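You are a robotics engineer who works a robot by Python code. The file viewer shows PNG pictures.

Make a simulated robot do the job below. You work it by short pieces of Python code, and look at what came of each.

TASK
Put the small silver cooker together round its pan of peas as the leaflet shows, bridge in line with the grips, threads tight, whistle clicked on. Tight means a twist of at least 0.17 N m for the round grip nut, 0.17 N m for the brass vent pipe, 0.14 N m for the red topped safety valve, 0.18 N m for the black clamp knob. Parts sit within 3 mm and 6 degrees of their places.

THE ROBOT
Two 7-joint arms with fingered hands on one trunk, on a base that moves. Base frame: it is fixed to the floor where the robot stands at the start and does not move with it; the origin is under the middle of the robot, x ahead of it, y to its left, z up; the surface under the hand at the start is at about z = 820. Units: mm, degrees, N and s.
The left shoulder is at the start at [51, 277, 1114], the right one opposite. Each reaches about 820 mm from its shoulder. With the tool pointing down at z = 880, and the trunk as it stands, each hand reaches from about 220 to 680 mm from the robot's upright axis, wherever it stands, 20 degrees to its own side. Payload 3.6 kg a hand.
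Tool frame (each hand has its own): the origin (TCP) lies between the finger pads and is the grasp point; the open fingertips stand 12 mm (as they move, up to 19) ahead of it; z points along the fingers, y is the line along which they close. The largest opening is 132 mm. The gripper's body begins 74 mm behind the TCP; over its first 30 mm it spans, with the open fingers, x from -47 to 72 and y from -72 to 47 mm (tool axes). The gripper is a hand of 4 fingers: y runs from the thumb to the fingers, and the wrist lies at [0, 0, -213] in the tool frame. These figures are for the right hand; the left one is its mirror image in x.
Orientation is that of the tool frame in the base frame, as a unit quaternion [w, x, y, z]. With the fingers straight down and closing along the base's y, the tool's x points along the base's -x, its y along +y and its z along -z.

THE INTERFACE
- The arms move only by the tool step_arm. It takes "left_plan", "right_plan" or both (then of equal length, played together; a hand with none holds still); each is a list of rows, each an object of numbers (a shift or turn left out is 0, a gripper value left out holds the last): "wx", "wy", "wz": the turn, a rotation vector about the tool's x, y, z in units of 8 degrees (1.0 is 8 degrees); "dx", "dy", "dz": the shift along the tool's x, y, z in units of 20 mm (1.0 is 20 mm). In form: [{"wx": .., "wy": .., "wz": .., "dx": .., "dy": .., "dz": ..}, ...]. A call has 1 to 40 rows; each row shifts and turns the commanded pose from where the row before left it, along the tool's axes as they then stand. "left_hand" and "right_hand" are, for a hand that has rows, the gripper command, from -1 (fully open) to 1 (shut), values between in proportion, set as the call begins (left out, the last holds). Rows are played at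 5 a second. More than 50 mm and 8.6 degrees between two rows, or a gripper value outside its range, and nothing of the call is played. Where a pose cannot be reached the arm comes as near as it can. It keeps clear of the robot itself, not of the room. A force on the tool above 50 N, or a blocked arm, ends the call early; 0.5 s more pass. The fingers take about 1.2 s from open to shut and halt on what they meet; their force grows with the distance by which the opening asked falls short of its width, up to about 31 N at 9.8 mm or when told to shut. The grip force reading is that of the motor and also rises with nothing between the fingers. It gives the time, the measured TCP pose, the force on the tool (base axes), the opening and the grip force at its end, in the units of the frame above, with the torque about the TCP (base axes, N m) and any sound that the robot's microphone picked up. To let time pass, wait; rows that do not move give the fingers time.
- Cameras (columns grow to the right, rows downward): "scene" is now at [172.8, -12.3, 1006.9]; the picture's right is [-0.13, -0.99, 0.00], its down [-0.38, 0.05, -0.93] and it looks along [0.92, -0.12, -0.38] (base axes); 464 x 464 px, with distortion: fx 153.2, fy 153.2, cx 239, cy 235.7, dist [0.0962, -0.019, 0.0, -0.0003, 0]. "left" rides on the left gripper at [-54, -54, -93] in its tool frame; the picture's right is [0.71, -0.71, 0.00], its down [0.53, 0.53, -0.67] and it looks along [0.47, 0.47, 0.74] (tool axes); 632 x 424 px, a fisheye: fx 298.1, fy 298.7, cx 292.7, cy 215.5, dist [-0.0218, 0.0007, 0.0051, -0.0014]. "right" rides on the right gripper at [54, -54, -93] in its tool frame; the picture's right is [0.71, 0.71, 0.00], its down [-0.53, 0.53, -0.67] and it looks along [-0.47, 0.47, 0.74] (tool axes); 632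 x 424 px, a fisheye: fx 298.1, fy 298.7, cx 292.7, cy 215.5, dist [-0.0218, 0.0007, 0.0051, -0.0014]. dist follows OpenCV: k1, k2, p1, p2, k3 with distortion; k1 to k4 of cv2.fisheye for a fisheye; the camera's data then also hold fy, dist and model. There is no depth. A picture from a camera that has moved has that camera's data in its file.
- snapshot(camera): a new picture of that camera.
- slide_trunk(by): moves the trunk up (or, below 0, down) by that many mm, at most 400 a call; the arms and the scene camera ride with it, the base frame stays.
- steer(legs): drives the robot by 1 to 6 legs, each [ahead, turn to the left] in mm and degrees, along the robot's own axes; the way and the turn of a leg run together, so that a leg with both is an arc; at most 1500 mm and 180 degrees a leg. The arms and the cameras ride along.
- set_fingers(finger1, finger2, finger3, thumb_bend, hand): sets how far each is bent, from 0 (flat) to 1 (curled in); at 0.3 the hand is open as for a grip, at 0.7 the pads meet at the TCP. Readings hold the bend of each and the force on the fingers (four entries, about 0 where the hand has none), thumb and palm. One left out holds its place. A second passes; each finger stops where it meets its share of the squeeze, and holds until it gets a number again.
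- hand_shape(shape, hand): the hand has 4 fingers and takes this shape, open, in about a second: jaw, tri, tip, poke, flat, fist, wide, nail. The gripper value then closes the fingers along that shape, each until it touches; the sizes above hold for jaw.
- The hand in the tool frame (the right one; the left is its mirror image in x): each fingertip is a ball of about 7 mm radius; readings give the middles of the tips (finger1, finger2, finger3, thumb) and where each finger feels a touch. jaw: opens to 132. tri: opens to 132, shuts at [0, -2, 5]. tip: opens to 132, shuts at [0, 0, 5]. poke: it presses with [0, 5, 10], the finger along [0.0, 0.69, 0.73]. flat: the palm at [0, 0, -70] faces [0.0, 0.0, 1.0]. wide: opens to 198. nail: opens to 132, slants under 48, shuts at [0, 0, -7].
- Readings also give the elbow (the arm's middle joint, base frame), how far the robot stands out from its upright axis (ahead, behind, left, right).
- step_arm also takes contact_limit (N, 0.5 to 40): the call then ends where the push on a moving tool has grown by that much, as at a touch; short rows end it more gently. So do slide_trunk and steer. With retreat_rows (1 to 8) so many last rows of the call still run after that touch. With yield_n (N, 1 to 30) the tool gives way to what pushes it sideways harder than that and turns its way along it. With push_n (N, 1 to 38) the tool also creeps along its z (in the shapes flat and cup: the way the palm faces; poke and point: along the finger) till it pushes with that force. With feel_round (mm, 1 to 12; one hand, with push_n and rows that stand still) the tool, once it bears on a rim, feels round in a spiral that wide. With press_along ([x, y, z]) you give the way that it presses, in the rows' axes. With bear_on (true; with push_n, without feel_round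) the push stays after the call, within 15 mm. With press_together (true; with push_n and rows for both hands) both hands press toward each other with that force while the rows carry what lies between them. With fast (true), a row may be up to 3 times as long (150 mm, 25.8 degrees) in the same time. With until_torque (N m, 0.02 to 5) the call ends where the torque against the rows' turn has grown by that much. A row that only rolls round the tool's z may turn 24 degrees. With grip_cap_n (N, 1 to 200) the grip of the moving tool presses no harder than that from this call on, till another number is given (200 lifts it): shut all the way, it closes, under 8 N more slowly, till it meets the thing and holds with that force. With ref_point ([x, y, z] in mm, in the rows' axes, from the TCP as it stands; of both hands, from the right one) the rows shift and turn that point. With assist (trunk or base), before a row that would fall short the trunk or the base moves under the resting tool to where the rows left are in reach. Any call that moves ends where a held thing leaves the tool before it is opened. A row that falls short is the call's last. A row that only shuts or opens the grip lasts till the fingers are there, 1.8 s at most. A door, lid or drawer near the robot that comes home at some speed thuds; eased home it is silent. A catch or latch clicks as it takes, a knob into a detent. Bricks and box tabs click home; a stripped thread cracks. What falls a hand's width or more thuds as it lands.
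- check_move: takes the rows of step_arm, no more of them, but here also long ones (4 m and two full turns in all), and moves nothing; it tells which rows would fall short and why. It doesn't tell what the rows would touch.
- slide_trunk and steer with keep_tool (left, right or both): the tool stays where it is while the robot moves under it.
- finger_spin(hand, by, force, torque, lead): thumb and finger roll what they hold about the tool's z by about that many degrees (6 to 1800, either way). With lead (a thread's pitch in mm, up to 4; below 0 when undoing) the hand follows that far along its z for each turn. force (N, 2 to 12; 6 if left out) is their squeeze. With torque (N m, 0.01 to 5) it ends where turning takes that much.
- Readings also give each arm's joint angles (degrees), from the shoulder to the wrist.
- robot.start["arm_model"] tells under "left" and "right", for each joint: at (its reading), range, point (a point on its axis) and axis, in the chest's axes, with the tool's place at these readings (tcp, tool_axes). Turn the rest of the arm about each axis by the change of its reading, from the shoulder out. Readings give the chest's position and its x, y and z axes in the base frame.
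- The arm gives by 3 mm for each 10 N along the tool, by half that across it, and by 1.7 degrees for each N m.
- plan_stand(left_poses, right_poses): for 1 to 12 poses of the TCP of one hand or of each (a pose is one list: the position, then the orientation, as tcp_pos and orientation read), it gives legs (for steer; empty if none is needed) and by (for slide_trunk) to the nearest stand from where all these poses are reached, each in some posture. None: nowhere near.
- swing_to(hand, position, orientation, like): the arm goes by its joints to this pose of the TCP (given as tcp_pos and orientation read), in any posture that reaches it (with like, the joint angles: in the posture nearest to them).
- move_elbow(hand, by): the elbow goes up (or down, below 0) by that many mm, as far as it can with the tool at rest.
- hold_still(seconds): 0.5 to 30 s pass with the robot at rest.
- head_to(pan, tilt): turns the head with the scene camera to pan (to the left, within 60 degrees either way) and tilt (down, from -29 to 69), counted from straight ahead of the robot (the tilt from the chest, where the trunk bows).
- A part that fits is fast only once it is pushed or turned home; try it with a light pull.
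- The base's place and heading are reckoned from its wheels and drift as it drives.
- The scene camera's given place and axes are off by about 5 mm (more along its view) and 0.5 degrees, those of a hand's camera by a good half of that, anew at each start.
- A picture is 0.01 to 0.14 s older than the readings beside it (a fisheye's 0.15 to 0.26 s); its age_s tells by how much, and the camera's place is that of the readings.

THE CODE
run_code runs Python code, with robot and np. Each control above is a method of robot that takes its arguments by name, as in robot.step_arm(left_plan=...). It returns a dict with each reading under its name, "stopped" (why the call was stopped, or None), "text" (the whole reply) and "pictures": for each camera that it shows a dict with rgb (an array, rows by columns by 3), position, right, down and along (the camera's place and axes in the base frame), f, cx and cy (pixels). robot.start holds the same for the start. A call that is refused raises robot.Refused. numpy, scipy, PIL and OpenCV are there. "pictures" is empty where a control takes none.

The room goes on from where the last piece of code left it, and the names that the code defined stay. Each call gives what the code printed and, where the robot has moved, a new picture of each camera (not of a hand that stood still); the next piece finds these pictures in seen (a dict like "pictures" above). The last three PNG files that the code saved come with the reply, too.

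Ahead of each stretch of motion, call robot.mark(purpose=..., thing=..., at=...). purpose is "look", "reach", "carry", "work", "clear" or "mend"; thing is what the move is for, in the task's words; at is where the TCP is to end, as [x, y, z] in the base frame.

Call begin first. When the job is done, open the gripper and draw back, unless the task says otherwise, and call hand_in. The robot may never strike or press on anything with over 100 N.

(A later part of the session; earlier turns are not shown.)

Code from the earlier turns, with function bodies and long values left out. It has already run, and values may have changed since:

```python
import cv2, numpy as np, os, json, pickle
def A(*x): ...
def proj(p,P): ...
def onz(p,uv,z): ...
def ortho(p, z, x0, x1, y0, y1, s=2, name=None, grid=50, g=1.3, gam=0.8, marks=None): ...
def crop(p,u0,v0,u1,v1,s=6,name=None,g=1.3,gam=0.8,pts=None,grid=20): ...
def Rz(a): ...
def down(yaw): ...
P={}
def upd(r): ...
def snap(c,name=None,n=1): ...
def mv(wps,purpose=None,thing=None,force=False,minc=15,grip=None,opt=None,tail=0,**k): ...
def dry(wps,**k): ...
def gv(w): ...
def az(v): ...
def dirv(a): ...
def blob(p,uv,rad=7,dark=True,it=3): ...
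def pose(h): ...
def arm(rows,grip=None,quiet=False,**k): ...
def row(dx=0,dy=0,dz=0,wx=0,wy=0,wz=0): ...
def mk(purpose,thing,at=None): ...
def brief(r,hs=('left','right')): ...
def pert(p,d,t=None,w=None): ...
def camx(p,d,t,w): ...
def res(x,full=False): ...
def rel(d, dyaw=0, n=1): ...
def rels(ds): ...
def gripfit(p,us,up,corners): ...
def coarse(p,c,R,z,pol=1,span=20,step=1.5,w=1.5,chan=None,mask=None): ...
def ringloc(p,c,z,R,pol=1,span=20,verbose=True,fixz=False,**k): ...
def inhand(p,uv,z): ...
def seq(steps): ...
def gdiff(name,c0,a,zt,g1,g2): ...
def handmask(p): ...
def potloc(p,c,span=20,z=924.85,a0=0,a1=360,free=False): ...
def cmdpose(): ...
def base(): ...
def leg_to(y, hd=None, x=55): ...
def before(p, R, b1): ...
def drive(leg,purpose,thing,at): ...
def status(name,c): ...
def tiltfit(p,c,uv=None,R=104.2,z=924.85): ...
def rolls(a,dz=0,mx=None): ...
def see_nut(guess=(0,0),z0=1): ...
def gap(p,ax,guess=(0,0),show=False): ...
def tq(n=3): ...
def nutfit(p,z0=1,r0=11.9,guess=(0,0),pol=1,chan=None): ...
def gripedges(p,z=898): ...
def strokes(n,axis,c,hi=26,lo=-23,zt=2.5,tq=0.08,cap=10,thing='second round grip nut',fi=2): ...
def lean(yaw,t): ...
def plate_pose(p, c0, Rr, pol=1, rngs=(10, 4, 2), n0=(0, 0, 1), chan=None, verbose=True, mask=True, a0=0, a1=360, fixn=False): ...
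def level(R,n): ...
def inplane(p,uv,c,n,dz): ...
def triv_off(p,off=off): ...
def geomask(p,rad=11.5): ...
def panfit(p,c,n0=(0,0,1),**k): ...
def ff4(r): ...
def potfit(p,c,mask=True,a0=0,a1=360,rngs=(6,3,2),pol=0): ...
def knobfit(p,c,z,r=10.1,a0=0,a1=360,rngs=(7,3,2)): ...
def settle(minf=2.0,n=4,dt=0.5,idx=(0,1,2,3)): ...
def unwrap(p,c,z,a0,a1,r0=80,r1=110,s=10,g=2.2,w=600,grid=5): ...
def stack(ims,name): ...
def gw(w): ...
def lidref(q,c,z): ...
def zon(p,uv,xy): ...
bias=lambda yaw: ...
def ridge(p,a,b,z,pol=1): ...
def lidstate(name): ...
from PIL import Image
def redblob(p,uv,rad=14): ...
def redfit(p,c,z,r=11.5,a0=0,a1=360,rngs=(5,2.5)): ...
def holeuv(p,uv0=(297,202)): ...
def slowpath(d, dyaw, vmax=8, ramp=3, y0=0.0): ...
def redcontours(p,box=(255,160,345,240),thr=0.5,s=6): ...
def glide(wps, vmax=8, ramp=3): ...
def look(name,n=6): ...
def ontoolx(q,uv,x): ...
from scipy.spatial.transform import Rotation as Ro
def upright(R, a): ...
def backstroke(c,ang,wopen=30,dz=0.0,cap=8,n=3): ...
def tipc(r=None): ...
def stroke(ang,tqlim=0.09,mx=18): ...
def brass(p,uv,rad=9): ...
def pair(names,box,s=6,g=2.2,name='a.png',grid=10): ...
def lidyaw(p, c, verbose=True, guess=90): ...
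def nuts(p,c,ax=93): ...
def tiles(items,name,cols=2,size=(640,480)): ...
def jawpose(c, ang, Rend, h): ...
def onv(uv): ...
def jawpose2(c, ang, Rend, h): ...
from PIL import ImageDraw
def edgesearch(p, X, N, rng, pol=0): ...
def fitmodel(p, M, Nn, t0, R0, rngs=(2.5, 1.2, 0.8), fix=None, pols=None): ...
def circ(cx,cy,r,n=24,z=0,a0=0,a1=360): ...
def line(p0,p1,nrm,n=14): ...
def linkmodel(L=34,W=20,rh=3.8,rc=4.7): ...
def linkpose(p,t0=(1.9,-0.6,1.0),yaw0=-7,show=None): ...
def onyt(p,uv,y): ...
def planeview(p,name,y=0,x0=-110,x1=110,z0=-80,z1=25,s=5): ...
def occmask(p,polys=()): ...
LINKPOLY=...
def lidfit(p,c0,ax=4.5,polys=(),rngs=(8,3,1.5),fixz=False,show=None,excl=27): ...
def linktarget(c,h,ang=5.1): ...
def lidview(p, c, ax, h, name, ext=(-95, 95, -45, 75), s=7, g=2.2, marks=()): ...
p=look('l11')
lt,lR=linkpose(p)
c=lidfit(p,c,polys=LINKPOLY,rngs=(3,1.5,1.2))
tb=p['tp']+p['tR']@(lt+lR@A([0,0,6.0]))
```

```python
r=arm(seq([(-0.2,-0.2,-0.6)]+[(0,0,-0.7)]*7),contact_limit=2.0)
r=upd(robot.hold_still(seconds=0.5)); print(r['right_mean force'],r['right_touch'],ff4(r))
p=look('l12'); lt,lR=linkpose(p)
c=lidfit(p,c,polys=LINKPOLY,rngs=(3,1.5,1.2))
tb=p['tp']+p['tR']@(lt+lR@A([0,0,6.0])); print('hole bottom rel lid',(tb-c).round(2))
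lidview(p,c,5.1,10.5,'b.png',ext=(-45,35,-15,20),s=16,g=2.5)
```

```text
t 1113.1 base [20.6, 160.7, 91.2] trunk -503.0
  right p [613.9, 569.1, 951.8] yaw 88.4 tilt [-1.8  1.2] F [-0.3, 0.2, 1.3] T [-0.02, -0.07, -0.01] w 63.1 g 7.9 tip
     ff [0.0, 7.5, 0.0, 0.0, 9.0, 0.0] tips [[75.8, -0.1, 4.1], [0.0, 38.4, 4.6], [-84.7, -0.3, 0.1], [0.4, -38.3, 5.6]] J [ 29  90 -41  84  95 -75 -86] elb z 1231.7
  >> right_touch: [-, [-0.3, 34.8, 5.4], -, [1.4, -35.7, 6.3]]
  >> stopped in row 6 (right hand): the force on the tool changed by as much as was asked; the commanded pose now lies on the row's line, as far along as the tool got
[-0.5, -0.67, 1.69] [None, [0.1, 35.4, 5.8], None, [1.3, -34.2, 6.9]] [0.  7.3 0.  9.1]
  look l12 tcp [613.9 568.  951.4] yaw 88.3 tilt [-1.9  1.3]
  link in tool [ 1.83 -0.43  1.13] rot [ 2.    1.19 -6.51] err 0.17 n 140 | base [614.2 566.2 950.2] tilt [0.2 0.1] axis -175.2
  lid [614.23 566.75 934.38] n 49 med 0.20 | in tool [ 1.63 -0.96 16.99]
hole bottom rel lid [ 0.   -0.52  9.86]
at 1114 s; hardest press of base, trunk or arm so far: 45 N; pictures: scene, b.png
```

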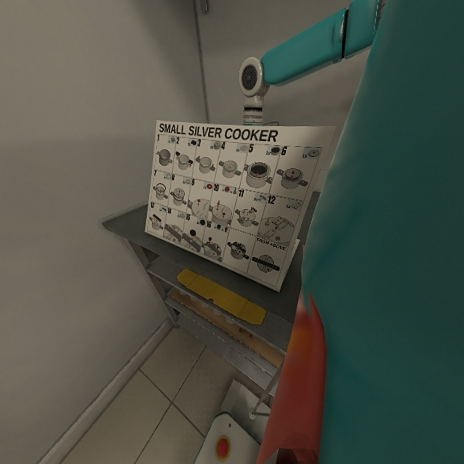

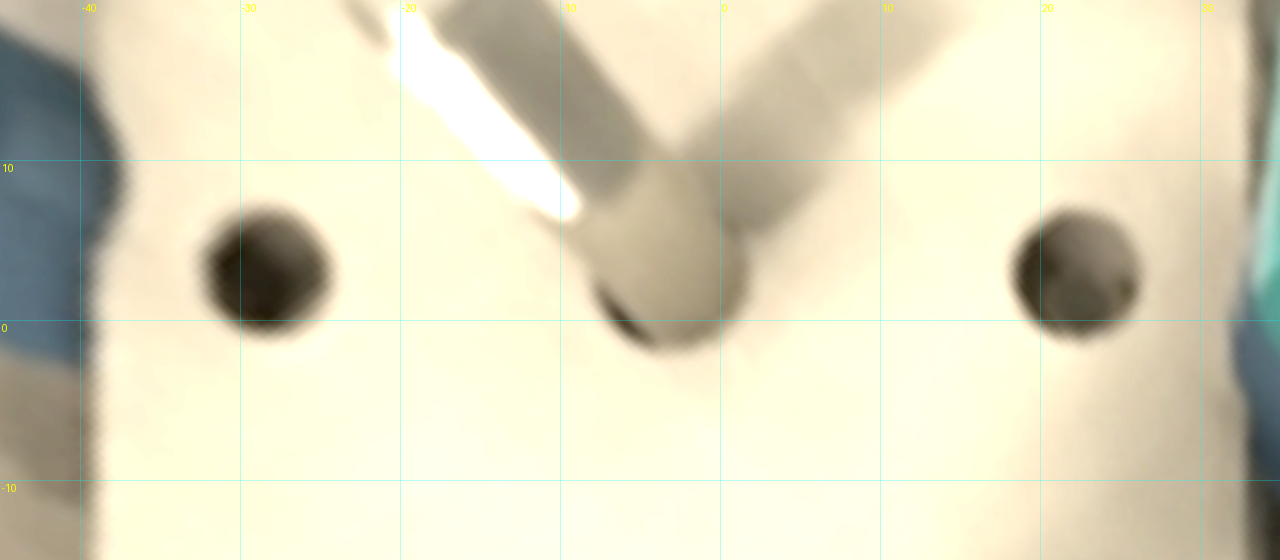

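```python
r=arm([row(wx=0.6)]*3+[row()],ref_point=[0,-38,13],contact_limit=2.5)
p=look('l13'); lt,lR=linkpose(p)
c=lidfit(p,c,polys=LINKPOLY,rngs=(3,1.5,1.2))
lidview(p,c,5.1,10.5,'b.png',ext=(-45,35,-15,20),s=16,g=2.5)
```

```text
t 1114.5 base [20.6, 160.7, 91.2] trunk -503.0
  right p [612.2, 567.6, 950.2] yaw 88.2 tilt [-0.4  1.5] F [0.9, 0.3, 1.4] T [0.0, 0.06, -0.02] w 63.2 g 7.5 tip
     ff [0.0, 9.1, 0.5, 0.0, 7.6, 0.0] tips [[75.8, -0.1, 4.1], [0.0, 38.4, 4.6], [-84.7, -0.3, 0.1], [0.4, -38.3, 5.6]] J [ 29  90 -42  85  94 -74 -84] elb z 1232.3
  >> right_touch: [-, [0.2, 35.8, 6.3], [-62.0, 4.9, -25.4], [-0.2, -33.5, 5.7]]
  look l13 tcp [612.8 567.  950.6] yaw 88.2 tilt [-0.3  1.5]
  link in tool [ 1.83 -0.49  1.21] rot [ 1.98  0.93 -6.51] err 0.15 n 139 | base [613.3 565.2 949.3] tilt [1.7 0.6] axis -175.3
  lid [613.91 565.91 934.4 ] n 50 med 0.18 | in tool [ 1.47 -1.2  16.14]
at 1115 s; hardest press of base, trunk or arm so far: 45 N; pictures: scene, b.png
```

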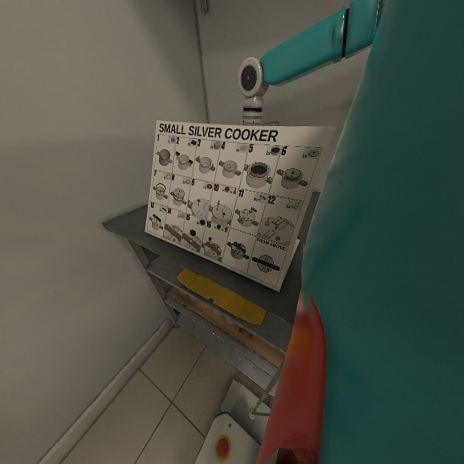

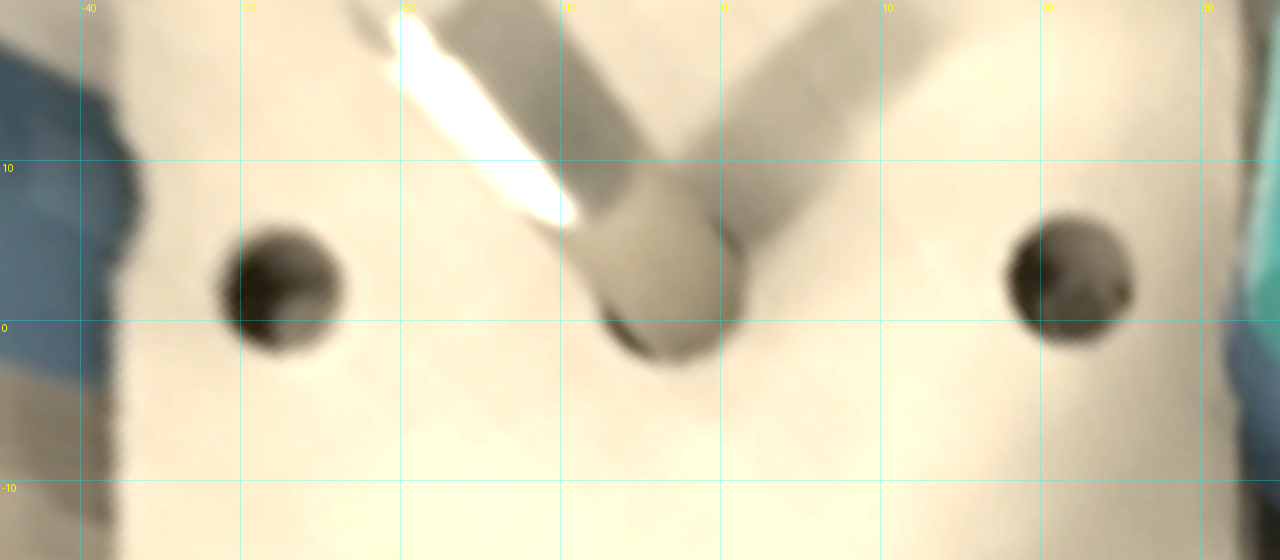

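```python
mk('clear','link plate',[613,567,951])
r=arm([row(dz=-0.3),row(),row(),row()],grip=gv(75))
p=look('l14')
lidview(p,c,5.1,8.5,'b.png',ext=(-55,55,-30,35),s=11,g=2.2,marks=[(0,0,4.7),(24,0,3.8),(-24,0,3.8)])
```

```text
t 1116.2 base [20.6, 160.7, 91.2] trunk -503.0
  right p [612.7, 567.5, 950.4] yaw 88.2 tilt [-0.3  1.5] F [-0.2, -0.1, 0.3] T [0.01, -0.03, -0.01] w 75.0 g 0.0 tip
     ff [0.0, 0.1, 0.2, 0.0, 0.0, 0.0] tips [[75.8, -0.1, 4.1], [0.1, 45.1, 5.4], [-84.7, -0.3, 0.1], [-0.3, -43.9, 5.0]] J [ 29  90 -42  85  94 -74 -84] elb z 1233.0
  >> left_mean force: [0.15, 0.1, -0.12]
  >> right_mean force: [0.42, 0.24, -0.25]
  look l14 tcp [613.5 567.2 950.2] yaw 88.2 tilt [-0.3  1.4]
at 1116 s; hardest press of base, trunk or arm so far: 45 N; pictures: scene, right, b.png
```

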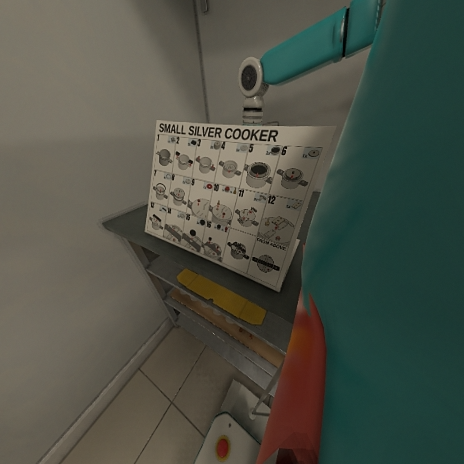

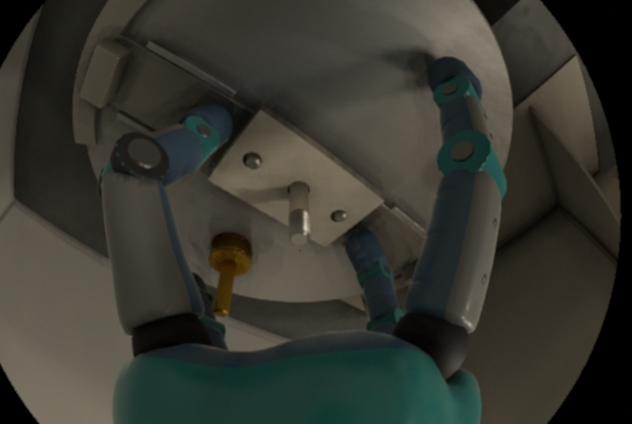

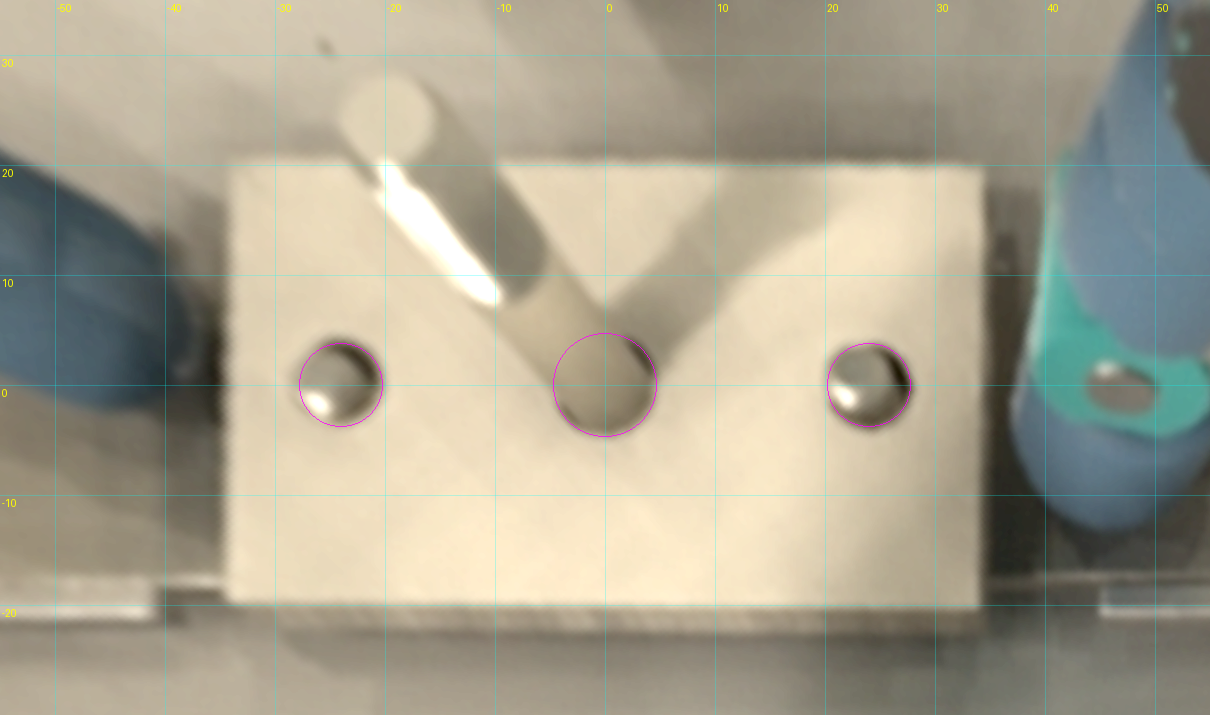

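```python
mk('clear','link plate',[690,535,1012])
p0,R0=pose('right')
r=arm(glide([(p0+A([0,0,48]),down(88)),(A([640,555,1010]),down(75)),(A([690,530,1012]),down(45))],vmax=14,ramp=2)+[row()]*2)
p=look('l15')
B=A([750,118,851.])
names=[k for k in P if (lambda q: (lambda uv: 10<uv[0]<q['rgb'].shape[1]-10 and 10<uv[1]<q['rgb'].shape[0]-10 and (B-q['position'])@q['along']>0 and np.linalg.norm(B-q['position'])<330)(proj(q,B)))(P[k])]
print([(k,P[k]['position'].round(0).tolist()) for k in names])
```

```text
t 1119.0 base [20.6, 160.7, 91.2] trunk -503.0
  right p [689.6, 532.2, 1012.6] yaw 45.2 tilt [ 0.  -0.1] F [-0.4, 0.3, -0.2] T [0.01, -0.02, 0.0] w 74.2 g 0.1 tip
     ff [0.0, 0.0, 0.1, 0.0, 0.1, 0.1] tips [[92.5, 0.0, -7.3], [-0.3, 43.3, 6.3], [-89.6, -0.5, -3.6], [-0.3, -43.9, 5.0]] J [ 28  98 -39  76 102 -80 -56] elb z 1273.6
  >> left_mean force: [-0.18, 0.2, 0.58]
  >> right_mean force: [0.27, -0.36, -0.26]
  look l15 tcp [ 689.3  531.5 1012.3] yaw 45.3 tilt [ 0.1 -0. ]
[('L0', [639.0, -39.0, 1080.0]), ('L1', [494.0, 67.0, 1012.0]), ('L2', [494.0, 67.0, 968.0]), ('L3', [494.0, 68.0, 982.0]), ('w0', [637.0, 126.0, 1105.0]), ('w7', [600.0, 117.0, 962.0]), ('w8', [601.0, 119.0, 935.0]), ('v0', [652.0, 80.0, 1097.0]), ('v1', [700.0, 80.0, 977.0]), ('v2', [703.0, 82.0, 939.0]), ('v3', [699.0, 83.0, 938.0]), ('v4', [697.0, 82.0, 963.0]), ('sv6', [735.0, -128.0, 1057.0]), ('sv7', [786.0, -92.0, 972.0]), ('sv8', [796.0, -90.0, 941.0]), ('sv9', [796.0, -90.0, 939.0]), ('sv10', [798.0, -93.0, 959.0])]
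at 1119 s; hardest press of base, trunk or arm so far: 45 N; pictures: scene, right
```

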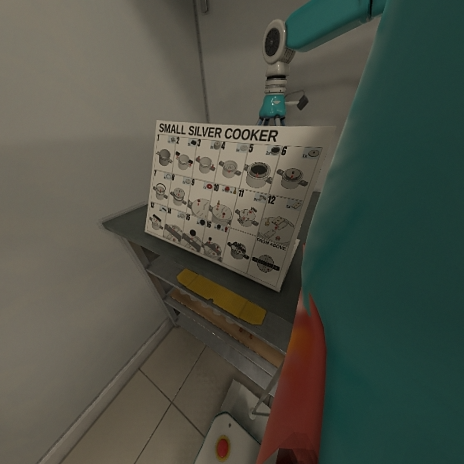

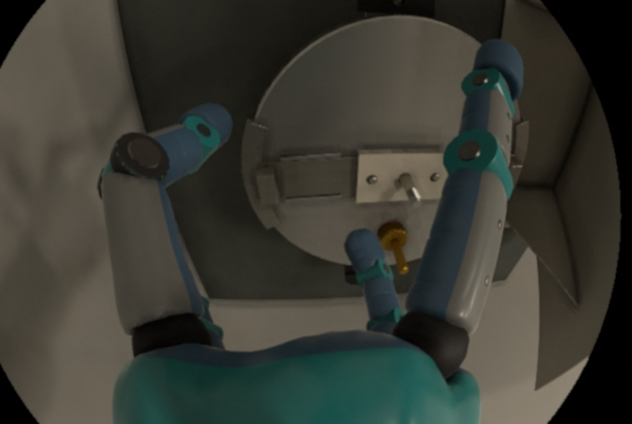

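```python
W=Image.new('RGB',(1264,1272))
for i,k in enumerate(['w0','v0','v1','sv7','w7','L1']):
    im=P[k]['rgb'].astype(float); im=Image.fromarray((np.clip(im/255*1.7,0,1)**0.6*255).astype('uint8')); ImageDraw.Draw(im).text((5,5),k,fill='red'); W.paste(im,(632*(i%2),424*(i//2)))
W.save('a.png')
ortho(P['w0'],851,690,810,-10,250,s=5,name='b.png',grid=10,g=2.0,gam=0.6)
crop(P['lf3'],240,10,390,150,s=8,name='c.png',g=1.1,grid=1000)
```

```text
at 1119 s; hardest press of base, trunk or arm so far: 45 N; pictures: a.png, b.png, c.png
```

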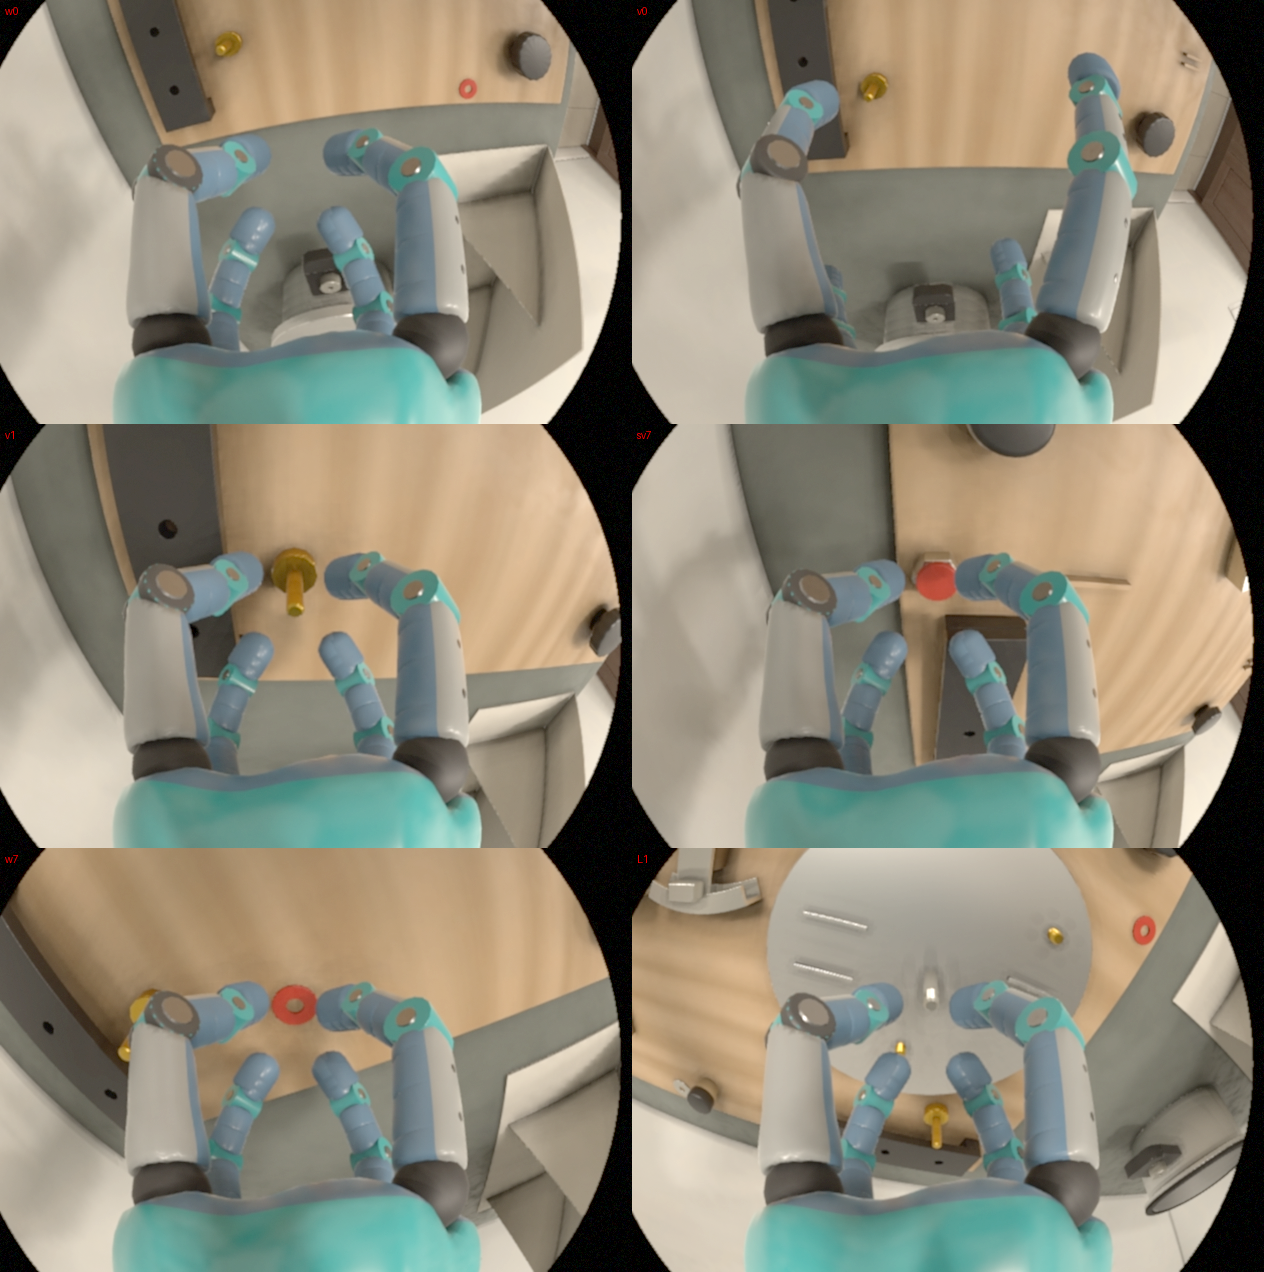

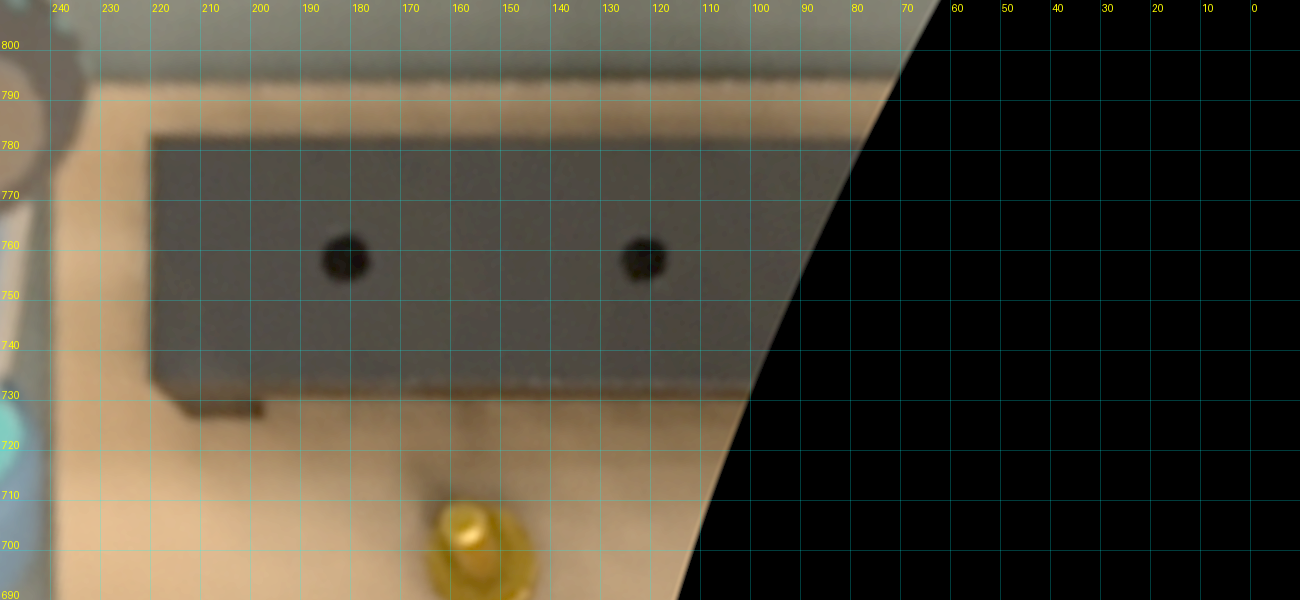

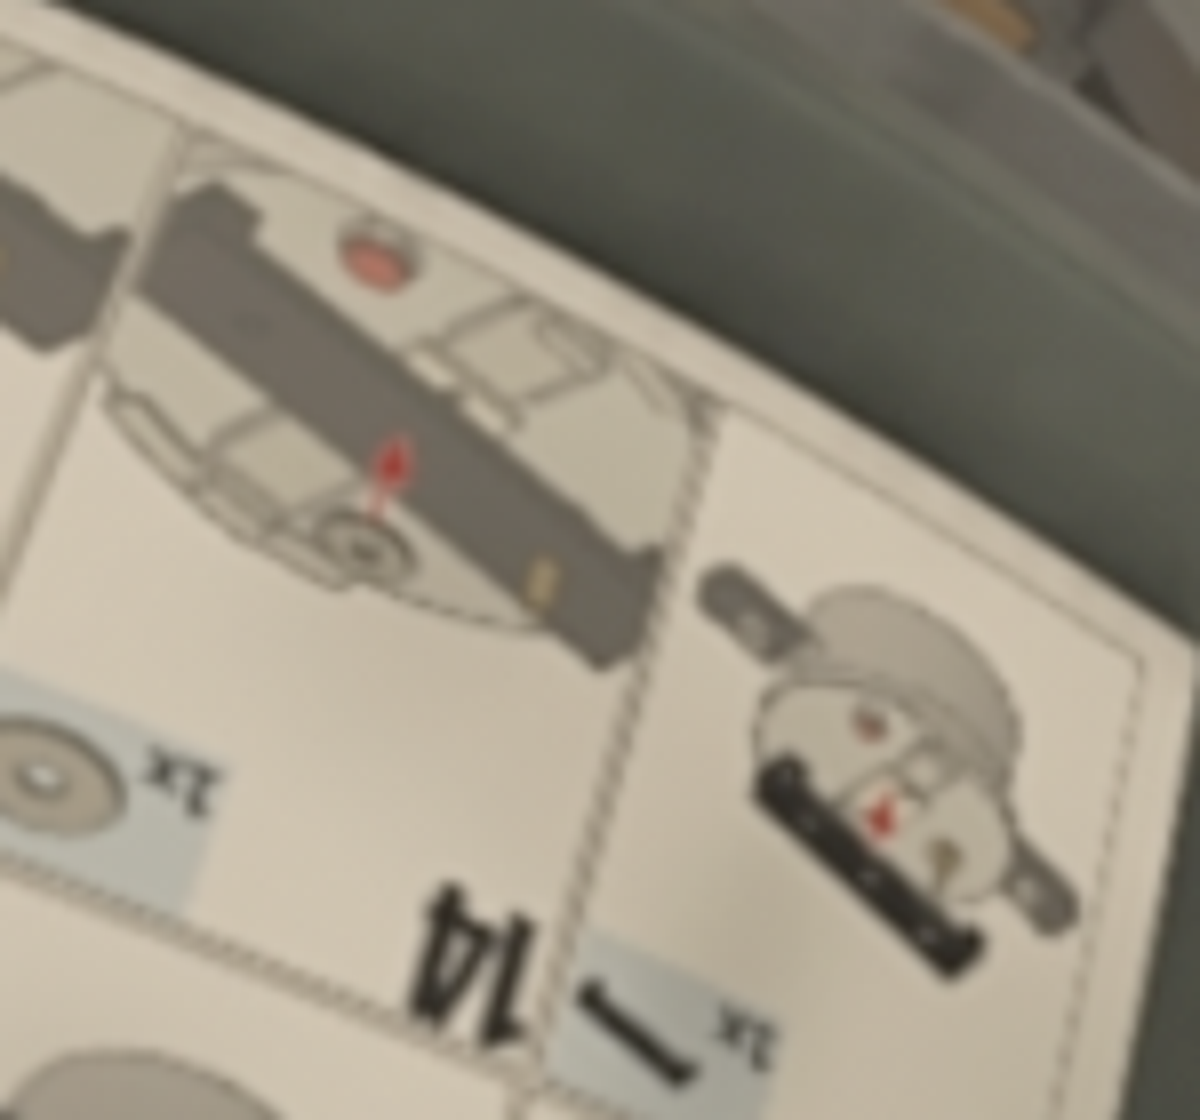

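```python
leg,e=leg_to(-215,x=35); print(leg,e)
r=drive(leg,'reach','bridge',[700,150,1012])
r=upd(robot.hand_shape(shape='jaw',hand='right'))
p=look('b10'); s=snap('scene','s18',6)
ortho(s,851,690,810,-10,250,s=4,name='a.png',grid=10,g=1.2)
print(dry([(A([735,125,960]),down(-60)),(A([755,120,905]),down(-135))]))
```

```text
[-375.7, 0.0] [  28.47 -214.92   91.2 ]
t 1121.2 base [27.9, -204.4, 91.3] trunk -503.0
  right p [695.3, 165.8, 1014.1] yaw 45.5 tilt [0.1 0. ] F [-1.0, -0.5, -0.2] T [0.0, 0.01, 0.02] w 74.2 g 0.1 tip
     ff [0.0, 0.0, 0.0, 0.1, 0.0, 0.0] tips [[92.5, 0.0, -7.3], [-0.3, 43.3, 6.3], [-89.6, -0.5, -3.6], [-0.3, -43.9, 5.0]] J [ 28  98 -39  76 102 -80 -56] elb z 1273.7
  look b10 tcp [ 695.1  167.  1012.2] yaw 45.4 tilt [0.1 0. ]
clear: shelf 155 leaflet arm 182 hand 173 | elbow z 1232..1272 end [ 615. -106. 1232.] J [ 22.  93. -51.  63. 108. -65. 109.] err 0.0
every row is in reach
None
at 1122 s; hardest press of base, trunk or arm so far: 45 N; pictures: scene, right, left, a.png
```

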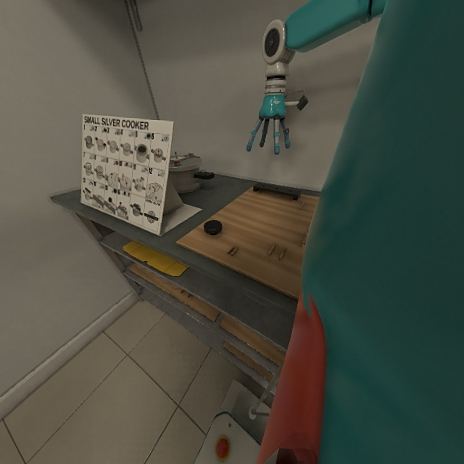

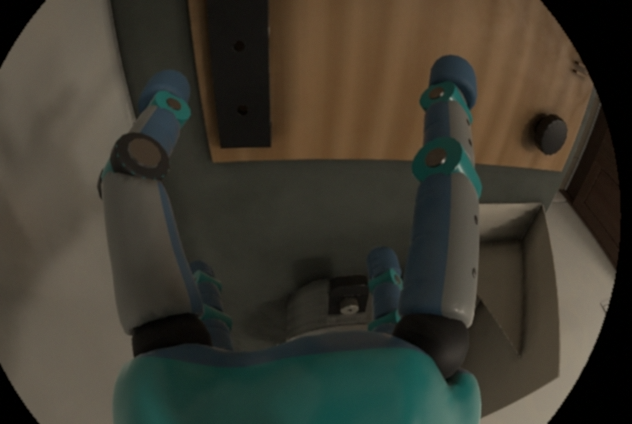

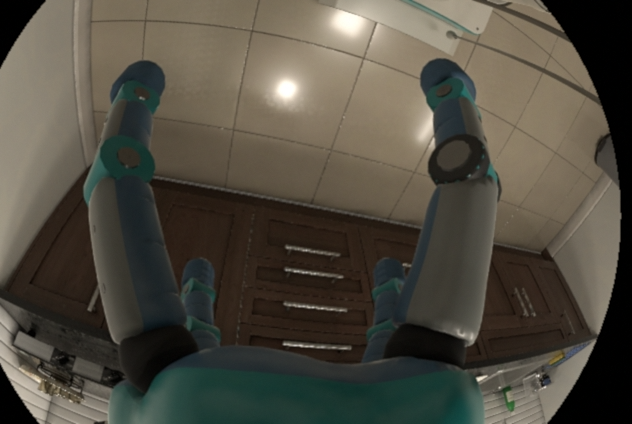

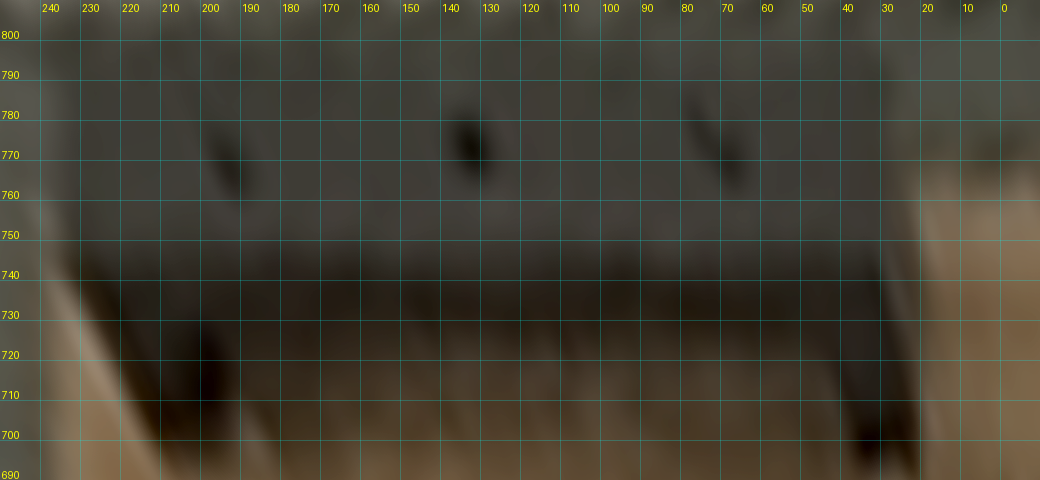

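```python
p=P['b10']
h0=onz(p,blob(p,A([239.,46.]),rad=4) if False else (239,46),851); h1=onz(p,(243,110.5),851); print(h0,h1,np.linalg.norm(h1-h0),az(h1-h0))
ortho(p,851,700,810,80,260,s=6,name='b.png',grid=10,g=2.2,gam=0.6)
yb=az(h1-h0)-90-135
r=mv([(A([730,145,965]),down(-55)),(A([h0[0],h0[1],905]),down(yb))],'reach','bridge',grip=gv(98),tail=2)
p=look('b11')
ortho(p,851,700,810,10,240,s=5,name='a.png',grid=10,g=2.2,gam=0.6)
```

```text
[741.99 128.66 851.  ] [742.1  189.91 851.  ] 61.256997076651295 89.89468937143405
clear: shelf 157 leaflet arm 181 hand 163 | elbow z 1232..1270 end [ 615. -105. 1232.] J [ 22.  92. -50.  65. 107. -65. 113.] err 0.0
t 1127.5 base [27.8, -204.5, 91.3] trunk -503.0
  right p [742.1, 128.2, 905.2] yaw -135.0 tilt [-0.3 -0.2] F [-0.8, 0.9, 0.2] T [0.01, -0.01, 0.02] w 96.7 g 0.0 jaw
     ff [0.0, 0.0, 0.0, 0.1, 0.0, 0.1] tips [[56.4, 0.2, 5.2], [0.0, 56.1, 6.0], [-55.4, 0.1, 6.7], [-0.1, -56.3, 5.2]] J [ 22  93 -50  66 107 -65 113] elb z 1235.1
  >> left_mean force: [-0.01, 0.5, 0.58]
  >> right_mean force: [0.29, -0.38, 0.05]
  look b11 tcp [741.8 128.8 905.8] yaw -135.0 tilt [-0.2 -0.3]
at 1128 s; hardest press of base, trunk or arm so far: 45 N; pictures: scene, right, b.png, a.png
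```

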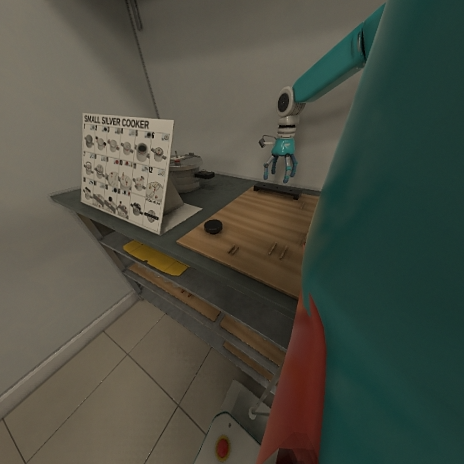

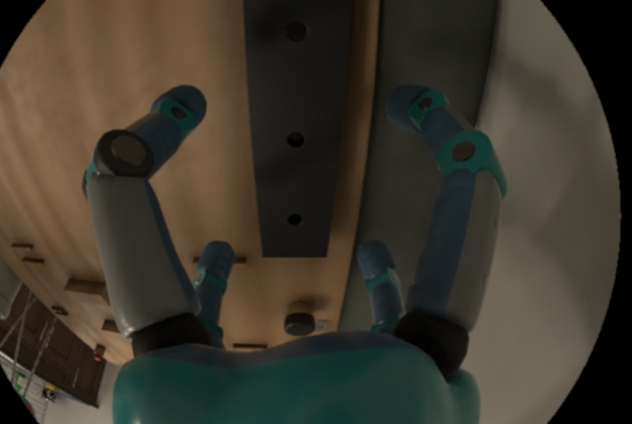

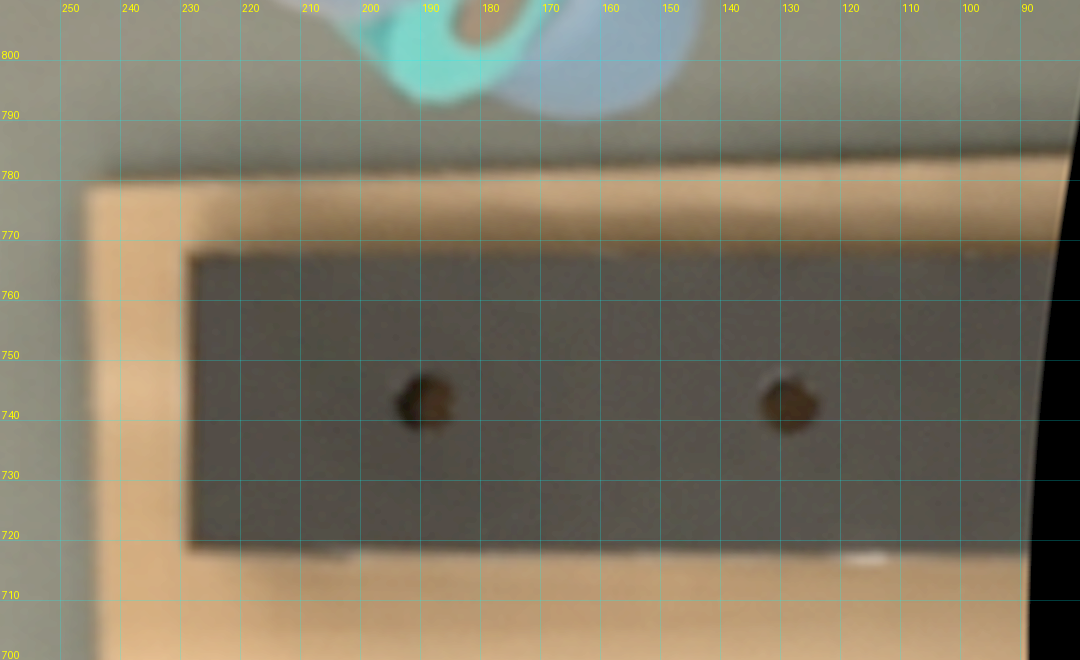

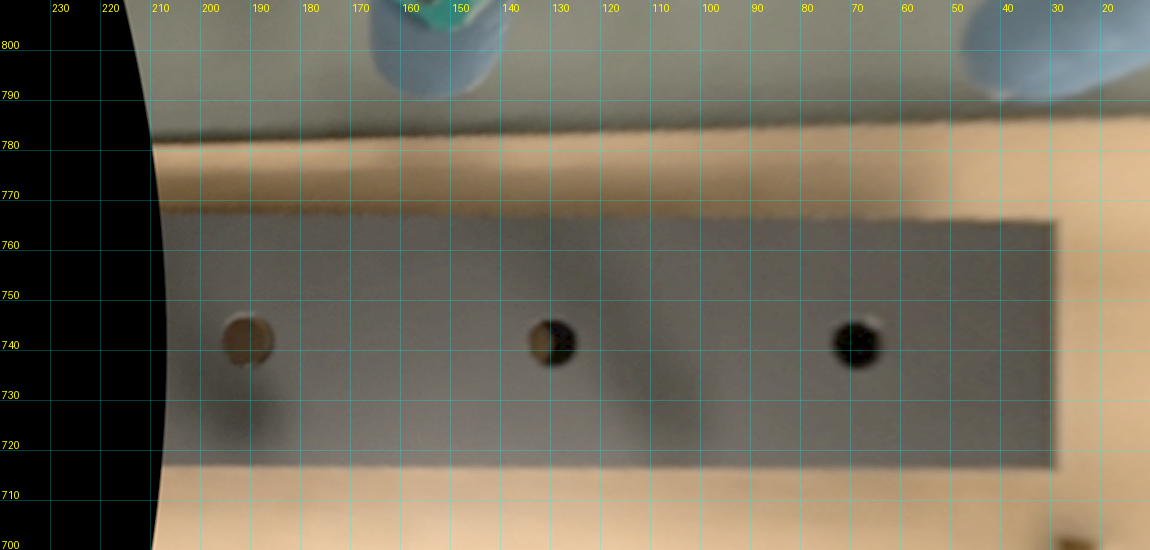

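```python
mk('reach','bridge',[741.9,129.6,853.5])
r=arm(glide([(A([741.9,129.6,875]),down(-135.2)),(A([741.9,129.6,853.5]),down(-135.2))],vmax=10,ramp=2)+[row()]*2,quiet=True,contact_limit=4); print(r['stopped'])
p=look('b12')
def bridgemodel():
    parts=[circ(0,0,4.75),circ(0,60,5.1),circ(0,-60,5.1,a0=0,a1=360),line([24.8,-95,0],[24.8,70,0],[1,0,0],40),line([-24.8,-95,0],[-24.8,70,0],[-1,0,0],40),line([-20,-99.6,0],[20,-99.6,0],[0,-1,0],12)]
    return np.vstack([a for a,b in parts]),np.vstack([b for a,b in parts])
BM,BN=bridgemodel()
def bridgepose(p,t0=(0.9,-0.9,0.5),R0=None,show=None,rngs=(2.5,1.2,0.8)):
    # object +y points to the camera's side (vent end)
    R0=Rz(-135) if R0 is None else R0
    t,R,e,n=fitmodel(p,BM,BN,p['tp']+p['tR']@A(t0),p['tR']@R0,rngs=rngs)
    tt=p['tR'].T@(t-p['tp']); Rt=p['tR'].T@R
    print('  bridge in tool',tt.round(2),'rot',np.degrees(Ro.from_matrix(Rz(-135).T@Rt).as_rotvec()).round(2),'err %.2f n %d'%(e,n),'| base',t.round(1),'tilt',(R[:2,2]*57.3).round(1),'axis %.1f'%az(R[:,1]))
    if show: crop(p,180,0,420,340,s=3.5,name=show,g=2.2,pts=t+BM@R.T,grid=1000)
    return tt,Rt
print(Rz(-135)[:,1])
bt,bR=bridgepose(p,show='a.png')
```

```text
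None
  look b12 tcp [743.3 131.1 853.5] yaw -134.9 tilt [0.1 0.3]
[ 0.71 -0.71  0.  ]
  bridge in tool [-2.61 -1.15  0.48] rot [-0.07 -0.32  0.35] err 0.23 n 163 | base [740.7 130.1 853. ] tilt [0.4 0.4] axis 89.8
Traceback (most recent call last):
  File "code367", line 17, in <module>
    bt,bR=bridgepose(p,show='a.png')
          ~~~~~~~~~~^^^^^^^^^^^^^^^^
  File "code367", line 14, in bridgepose
    if show: crop(p,180,0,420,340,s=3.5,name=show,g=2.2,pts=t+BM@R.T,grid=1000)
             ~~~~^^^^^^^^^^^^^^^^^^^^^^^^^^^^^^^^^^^^^^^^^^^^^^^^^^^^^^^^^^^^^^
TypeError: 'float' object cannot be interpreted as an integer
at 1130 s; hardest press of base, trunk or arm so far: 45 N; pictures: scene, right
```

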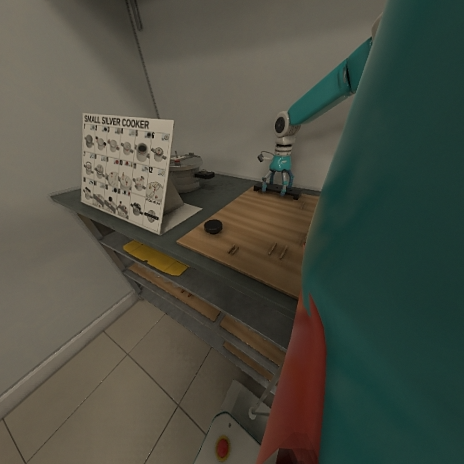

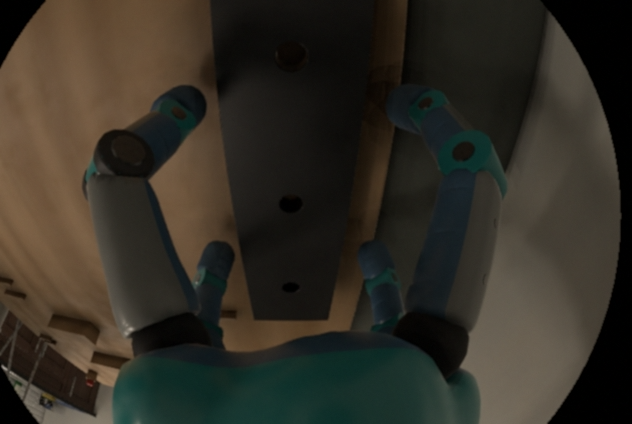

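```python
def bridgepose(p,t0=(0.9,-0.9,0.5),R0=None,show=None,rngs=(2.5,1.2,0.8)):
    R0=Rz(-135) if R0 is None else R0
    t,R,e,n=fitmodel(p,BM,BN,p['tp']+p['tR']@A(t0),p['tR']@R0,rngs=rngs)
    tt=p['tR'].T@(t-p['tp']); Rt=p['tR'].T@R
    print('  bridge in tool',tt.round(2),'rot',np.degrees(Ro.from_matrix(Rz(-135).T@Rt).as_rotvec()).round(2),'err %.2f n %d'%(e,n),'| base',t.round(1),'tilt',(R[:2,2]*57.3).round(1),'axis %.1f'%az(R[:,1]))
    if show: crop(p,180,0,420,340,s=3,name=show,g=2.2,pts=t+BM@R.T,grid=1000)
    return tt,Rt
r=arm([row(dx=-1.6,dy=-0.1),row(dx=-1.6,dy=-0.1),row()],grip=gv(86),quiet=True)
r=arm([row()]*3,grip=1,grip_cap_n=14,quiet=True)
r=settle(3,n=4); brief(r,'right')
p=look('b13'); bt,bR=bridgepose(p,show='a.png')
```

```text
t 1133.4 ff [12.5 12.3 12.3 12.4] w 67.8 g 13.6 F [0.27, 0.01, -0.24] tips [[41.0, 0.0, 5.1], [0.2, 41.4, 5.1], [-41.0, -0.4, 5.5], [-0.9, -39.4, 5.1]]
t 1133.4 base [27.8, -204.5, 91.3] trunk -503.0
  right p [742.0, 130.0, 852.5] yaw -135.0 tilt [0.1 0.3] F [0.2, 1.1, 0.3] T [-0.02, 0.0, 0.01] w 67.8 g 13.6 jaw
     ff [12.5, 12.3, 12.3, 0.0, 12.4, 0.0] tips [[41.0, 0.0, 5.1], [0.2, 41.4, 5.1], [-41.0, -0.4, 5.5], [-0.9, -39.4, 5.1]] J [ 21  87 -51  61 105 -61 111] elb z 1197.5
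  >> left_mean force: [-0.01, 0.19, -0.03]
  >> right_mean force: [0.27, 0.01, -0.24]
  >> right_touch: [[38.7, -2.5, 4.7], [-2.4, 38.5, 5.0], [-38.4, 3.2, 4.7], [3.4, -37.6, 4.2]]
  look b13 tcp [741.1 129.9 853. ] yaw -135.0 tilt [0.1 0.3]
  bridge in tool [ 0.26 -0.43 -0.64] rot [ 0.05 -0.44  0.22] err 0.26 n 163 | base [741.  130.4 853.6] tilt [0.5 0.3] axis 89.8
at 1133 s; hardest press of base, trunk or arm so far: 45 N; pictures: scene, right, a.png
```

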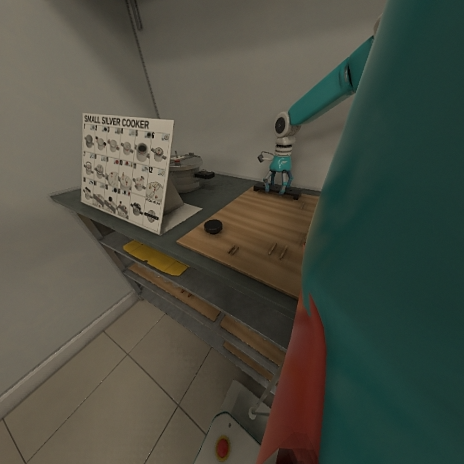

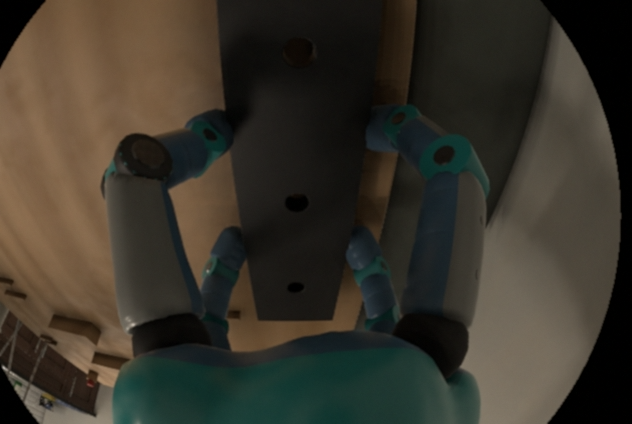

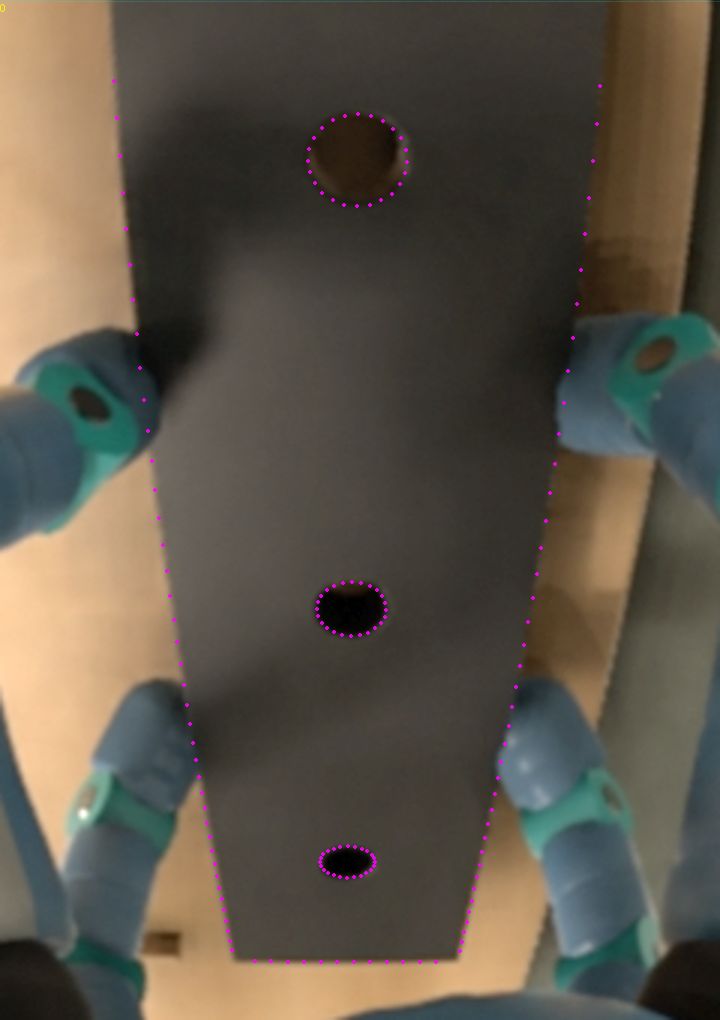

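```python
mk('carry','bridge',[615,175,1020])
r=arm(seq([(0,0,2),(0,0,4),(0,0,6),(0,0,8)]),contact_limit=7)
p=look('b14'); bt,bR=bridgepose(p)
if not r['stopped'] and abs(bt[2])<2:
    r=arm(glide([(A([725,136,925]),down(-134)),(A([660,162,1000]),down(-131)),(A([612,175,1020]),down(-129))],vmax=18,ramp=3))
    p=look('b15'); bt,bR=bridgepose(p)
print(leg_to(175,x=35))
```

```text
t 1134.8 base [27.8, -204.5, 91.3] trunk -503.0
  right p [740.4, 129.3, 873.7] yaw -135.0 tilt [0.1 0.3] F [-0.4, 0.3, -1.1] T [0.0, 0.0, 0.03] w 67.8 g 13.9 jaw
     ff [12.3, 12.2, 12.3, 0.0, 12.4, 0.1] tips [[41.0, 0.0, 5.1], [0.2, 41.4, 5.1], [-41.0, -0.4, 5.5], [-0.9, -39.4, 5.1]] J [ 21  90 -50  64 106 -62 112] elb z 1213.3
  >> right_touch: [[39.6, -3.0, 5.4], [-2.9, 37.8, 4.7], [-38.2, 3.4, 4.9], [2.4, -38.1, 5.8]]
  look b14 tcp [740.3 129.  874.3] yaw -134.9 tilt [0.1 0.3]
  bridge in tool [ 0.35 -0.51 -0.64] rot [ 0.06 -0.38  0.21] err 0.23 n 164 | base [740.2 129.6 874.9] tilt [0.4 0.3] axis 89.8
t 1138.1 base [27.8, -204.5, 91.3] trunk -503.0
  right p [612.0, 175.6, 1019.1] yaw -129.3 tilt [ 0.3 -0.3] F [0.0, -0.7, -1.6] T [0.03, -0.01, -0.01] w 67.7 g 13.9 jaw
     ff [12.7, 12.6, 12.6, 0.1, 12.7, 0.0] tips [[41.0, 0.0, 5.1], [0.2, 41.4, 5.1], [-41.0, -0.4, 5.5], [-0.9, -39.4, 5.1]] J [ 32 101 -42  93 101 -79 135] elb z 1283.1
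  >> right_touch: [[38.9, -2.9, 4.7], [-3.1, 38.7, 5.0], [-38.9, 2.8, 5.2], [3.6, -38.0, 5.2]]
  look b15 tcp [ 612.   176.4 1018.6] yaw -129.3 tilt [ 0.2 -0.3]
  bridge in tool [ 0.51 -0.64 -0.51] rot [ 0.16 -0.13  0.22] err 0.22 n 164 | base [ 611.8  177.2 1019.1] tilt [ 0.4 -0.4] axis 95.5
([379.5, -2.5], array([ 27.47, 175.  ,  88.8 ]))
at 1138 s; hardest press of base, trunk or arm so far: 45 N; pictures: scene, right
```

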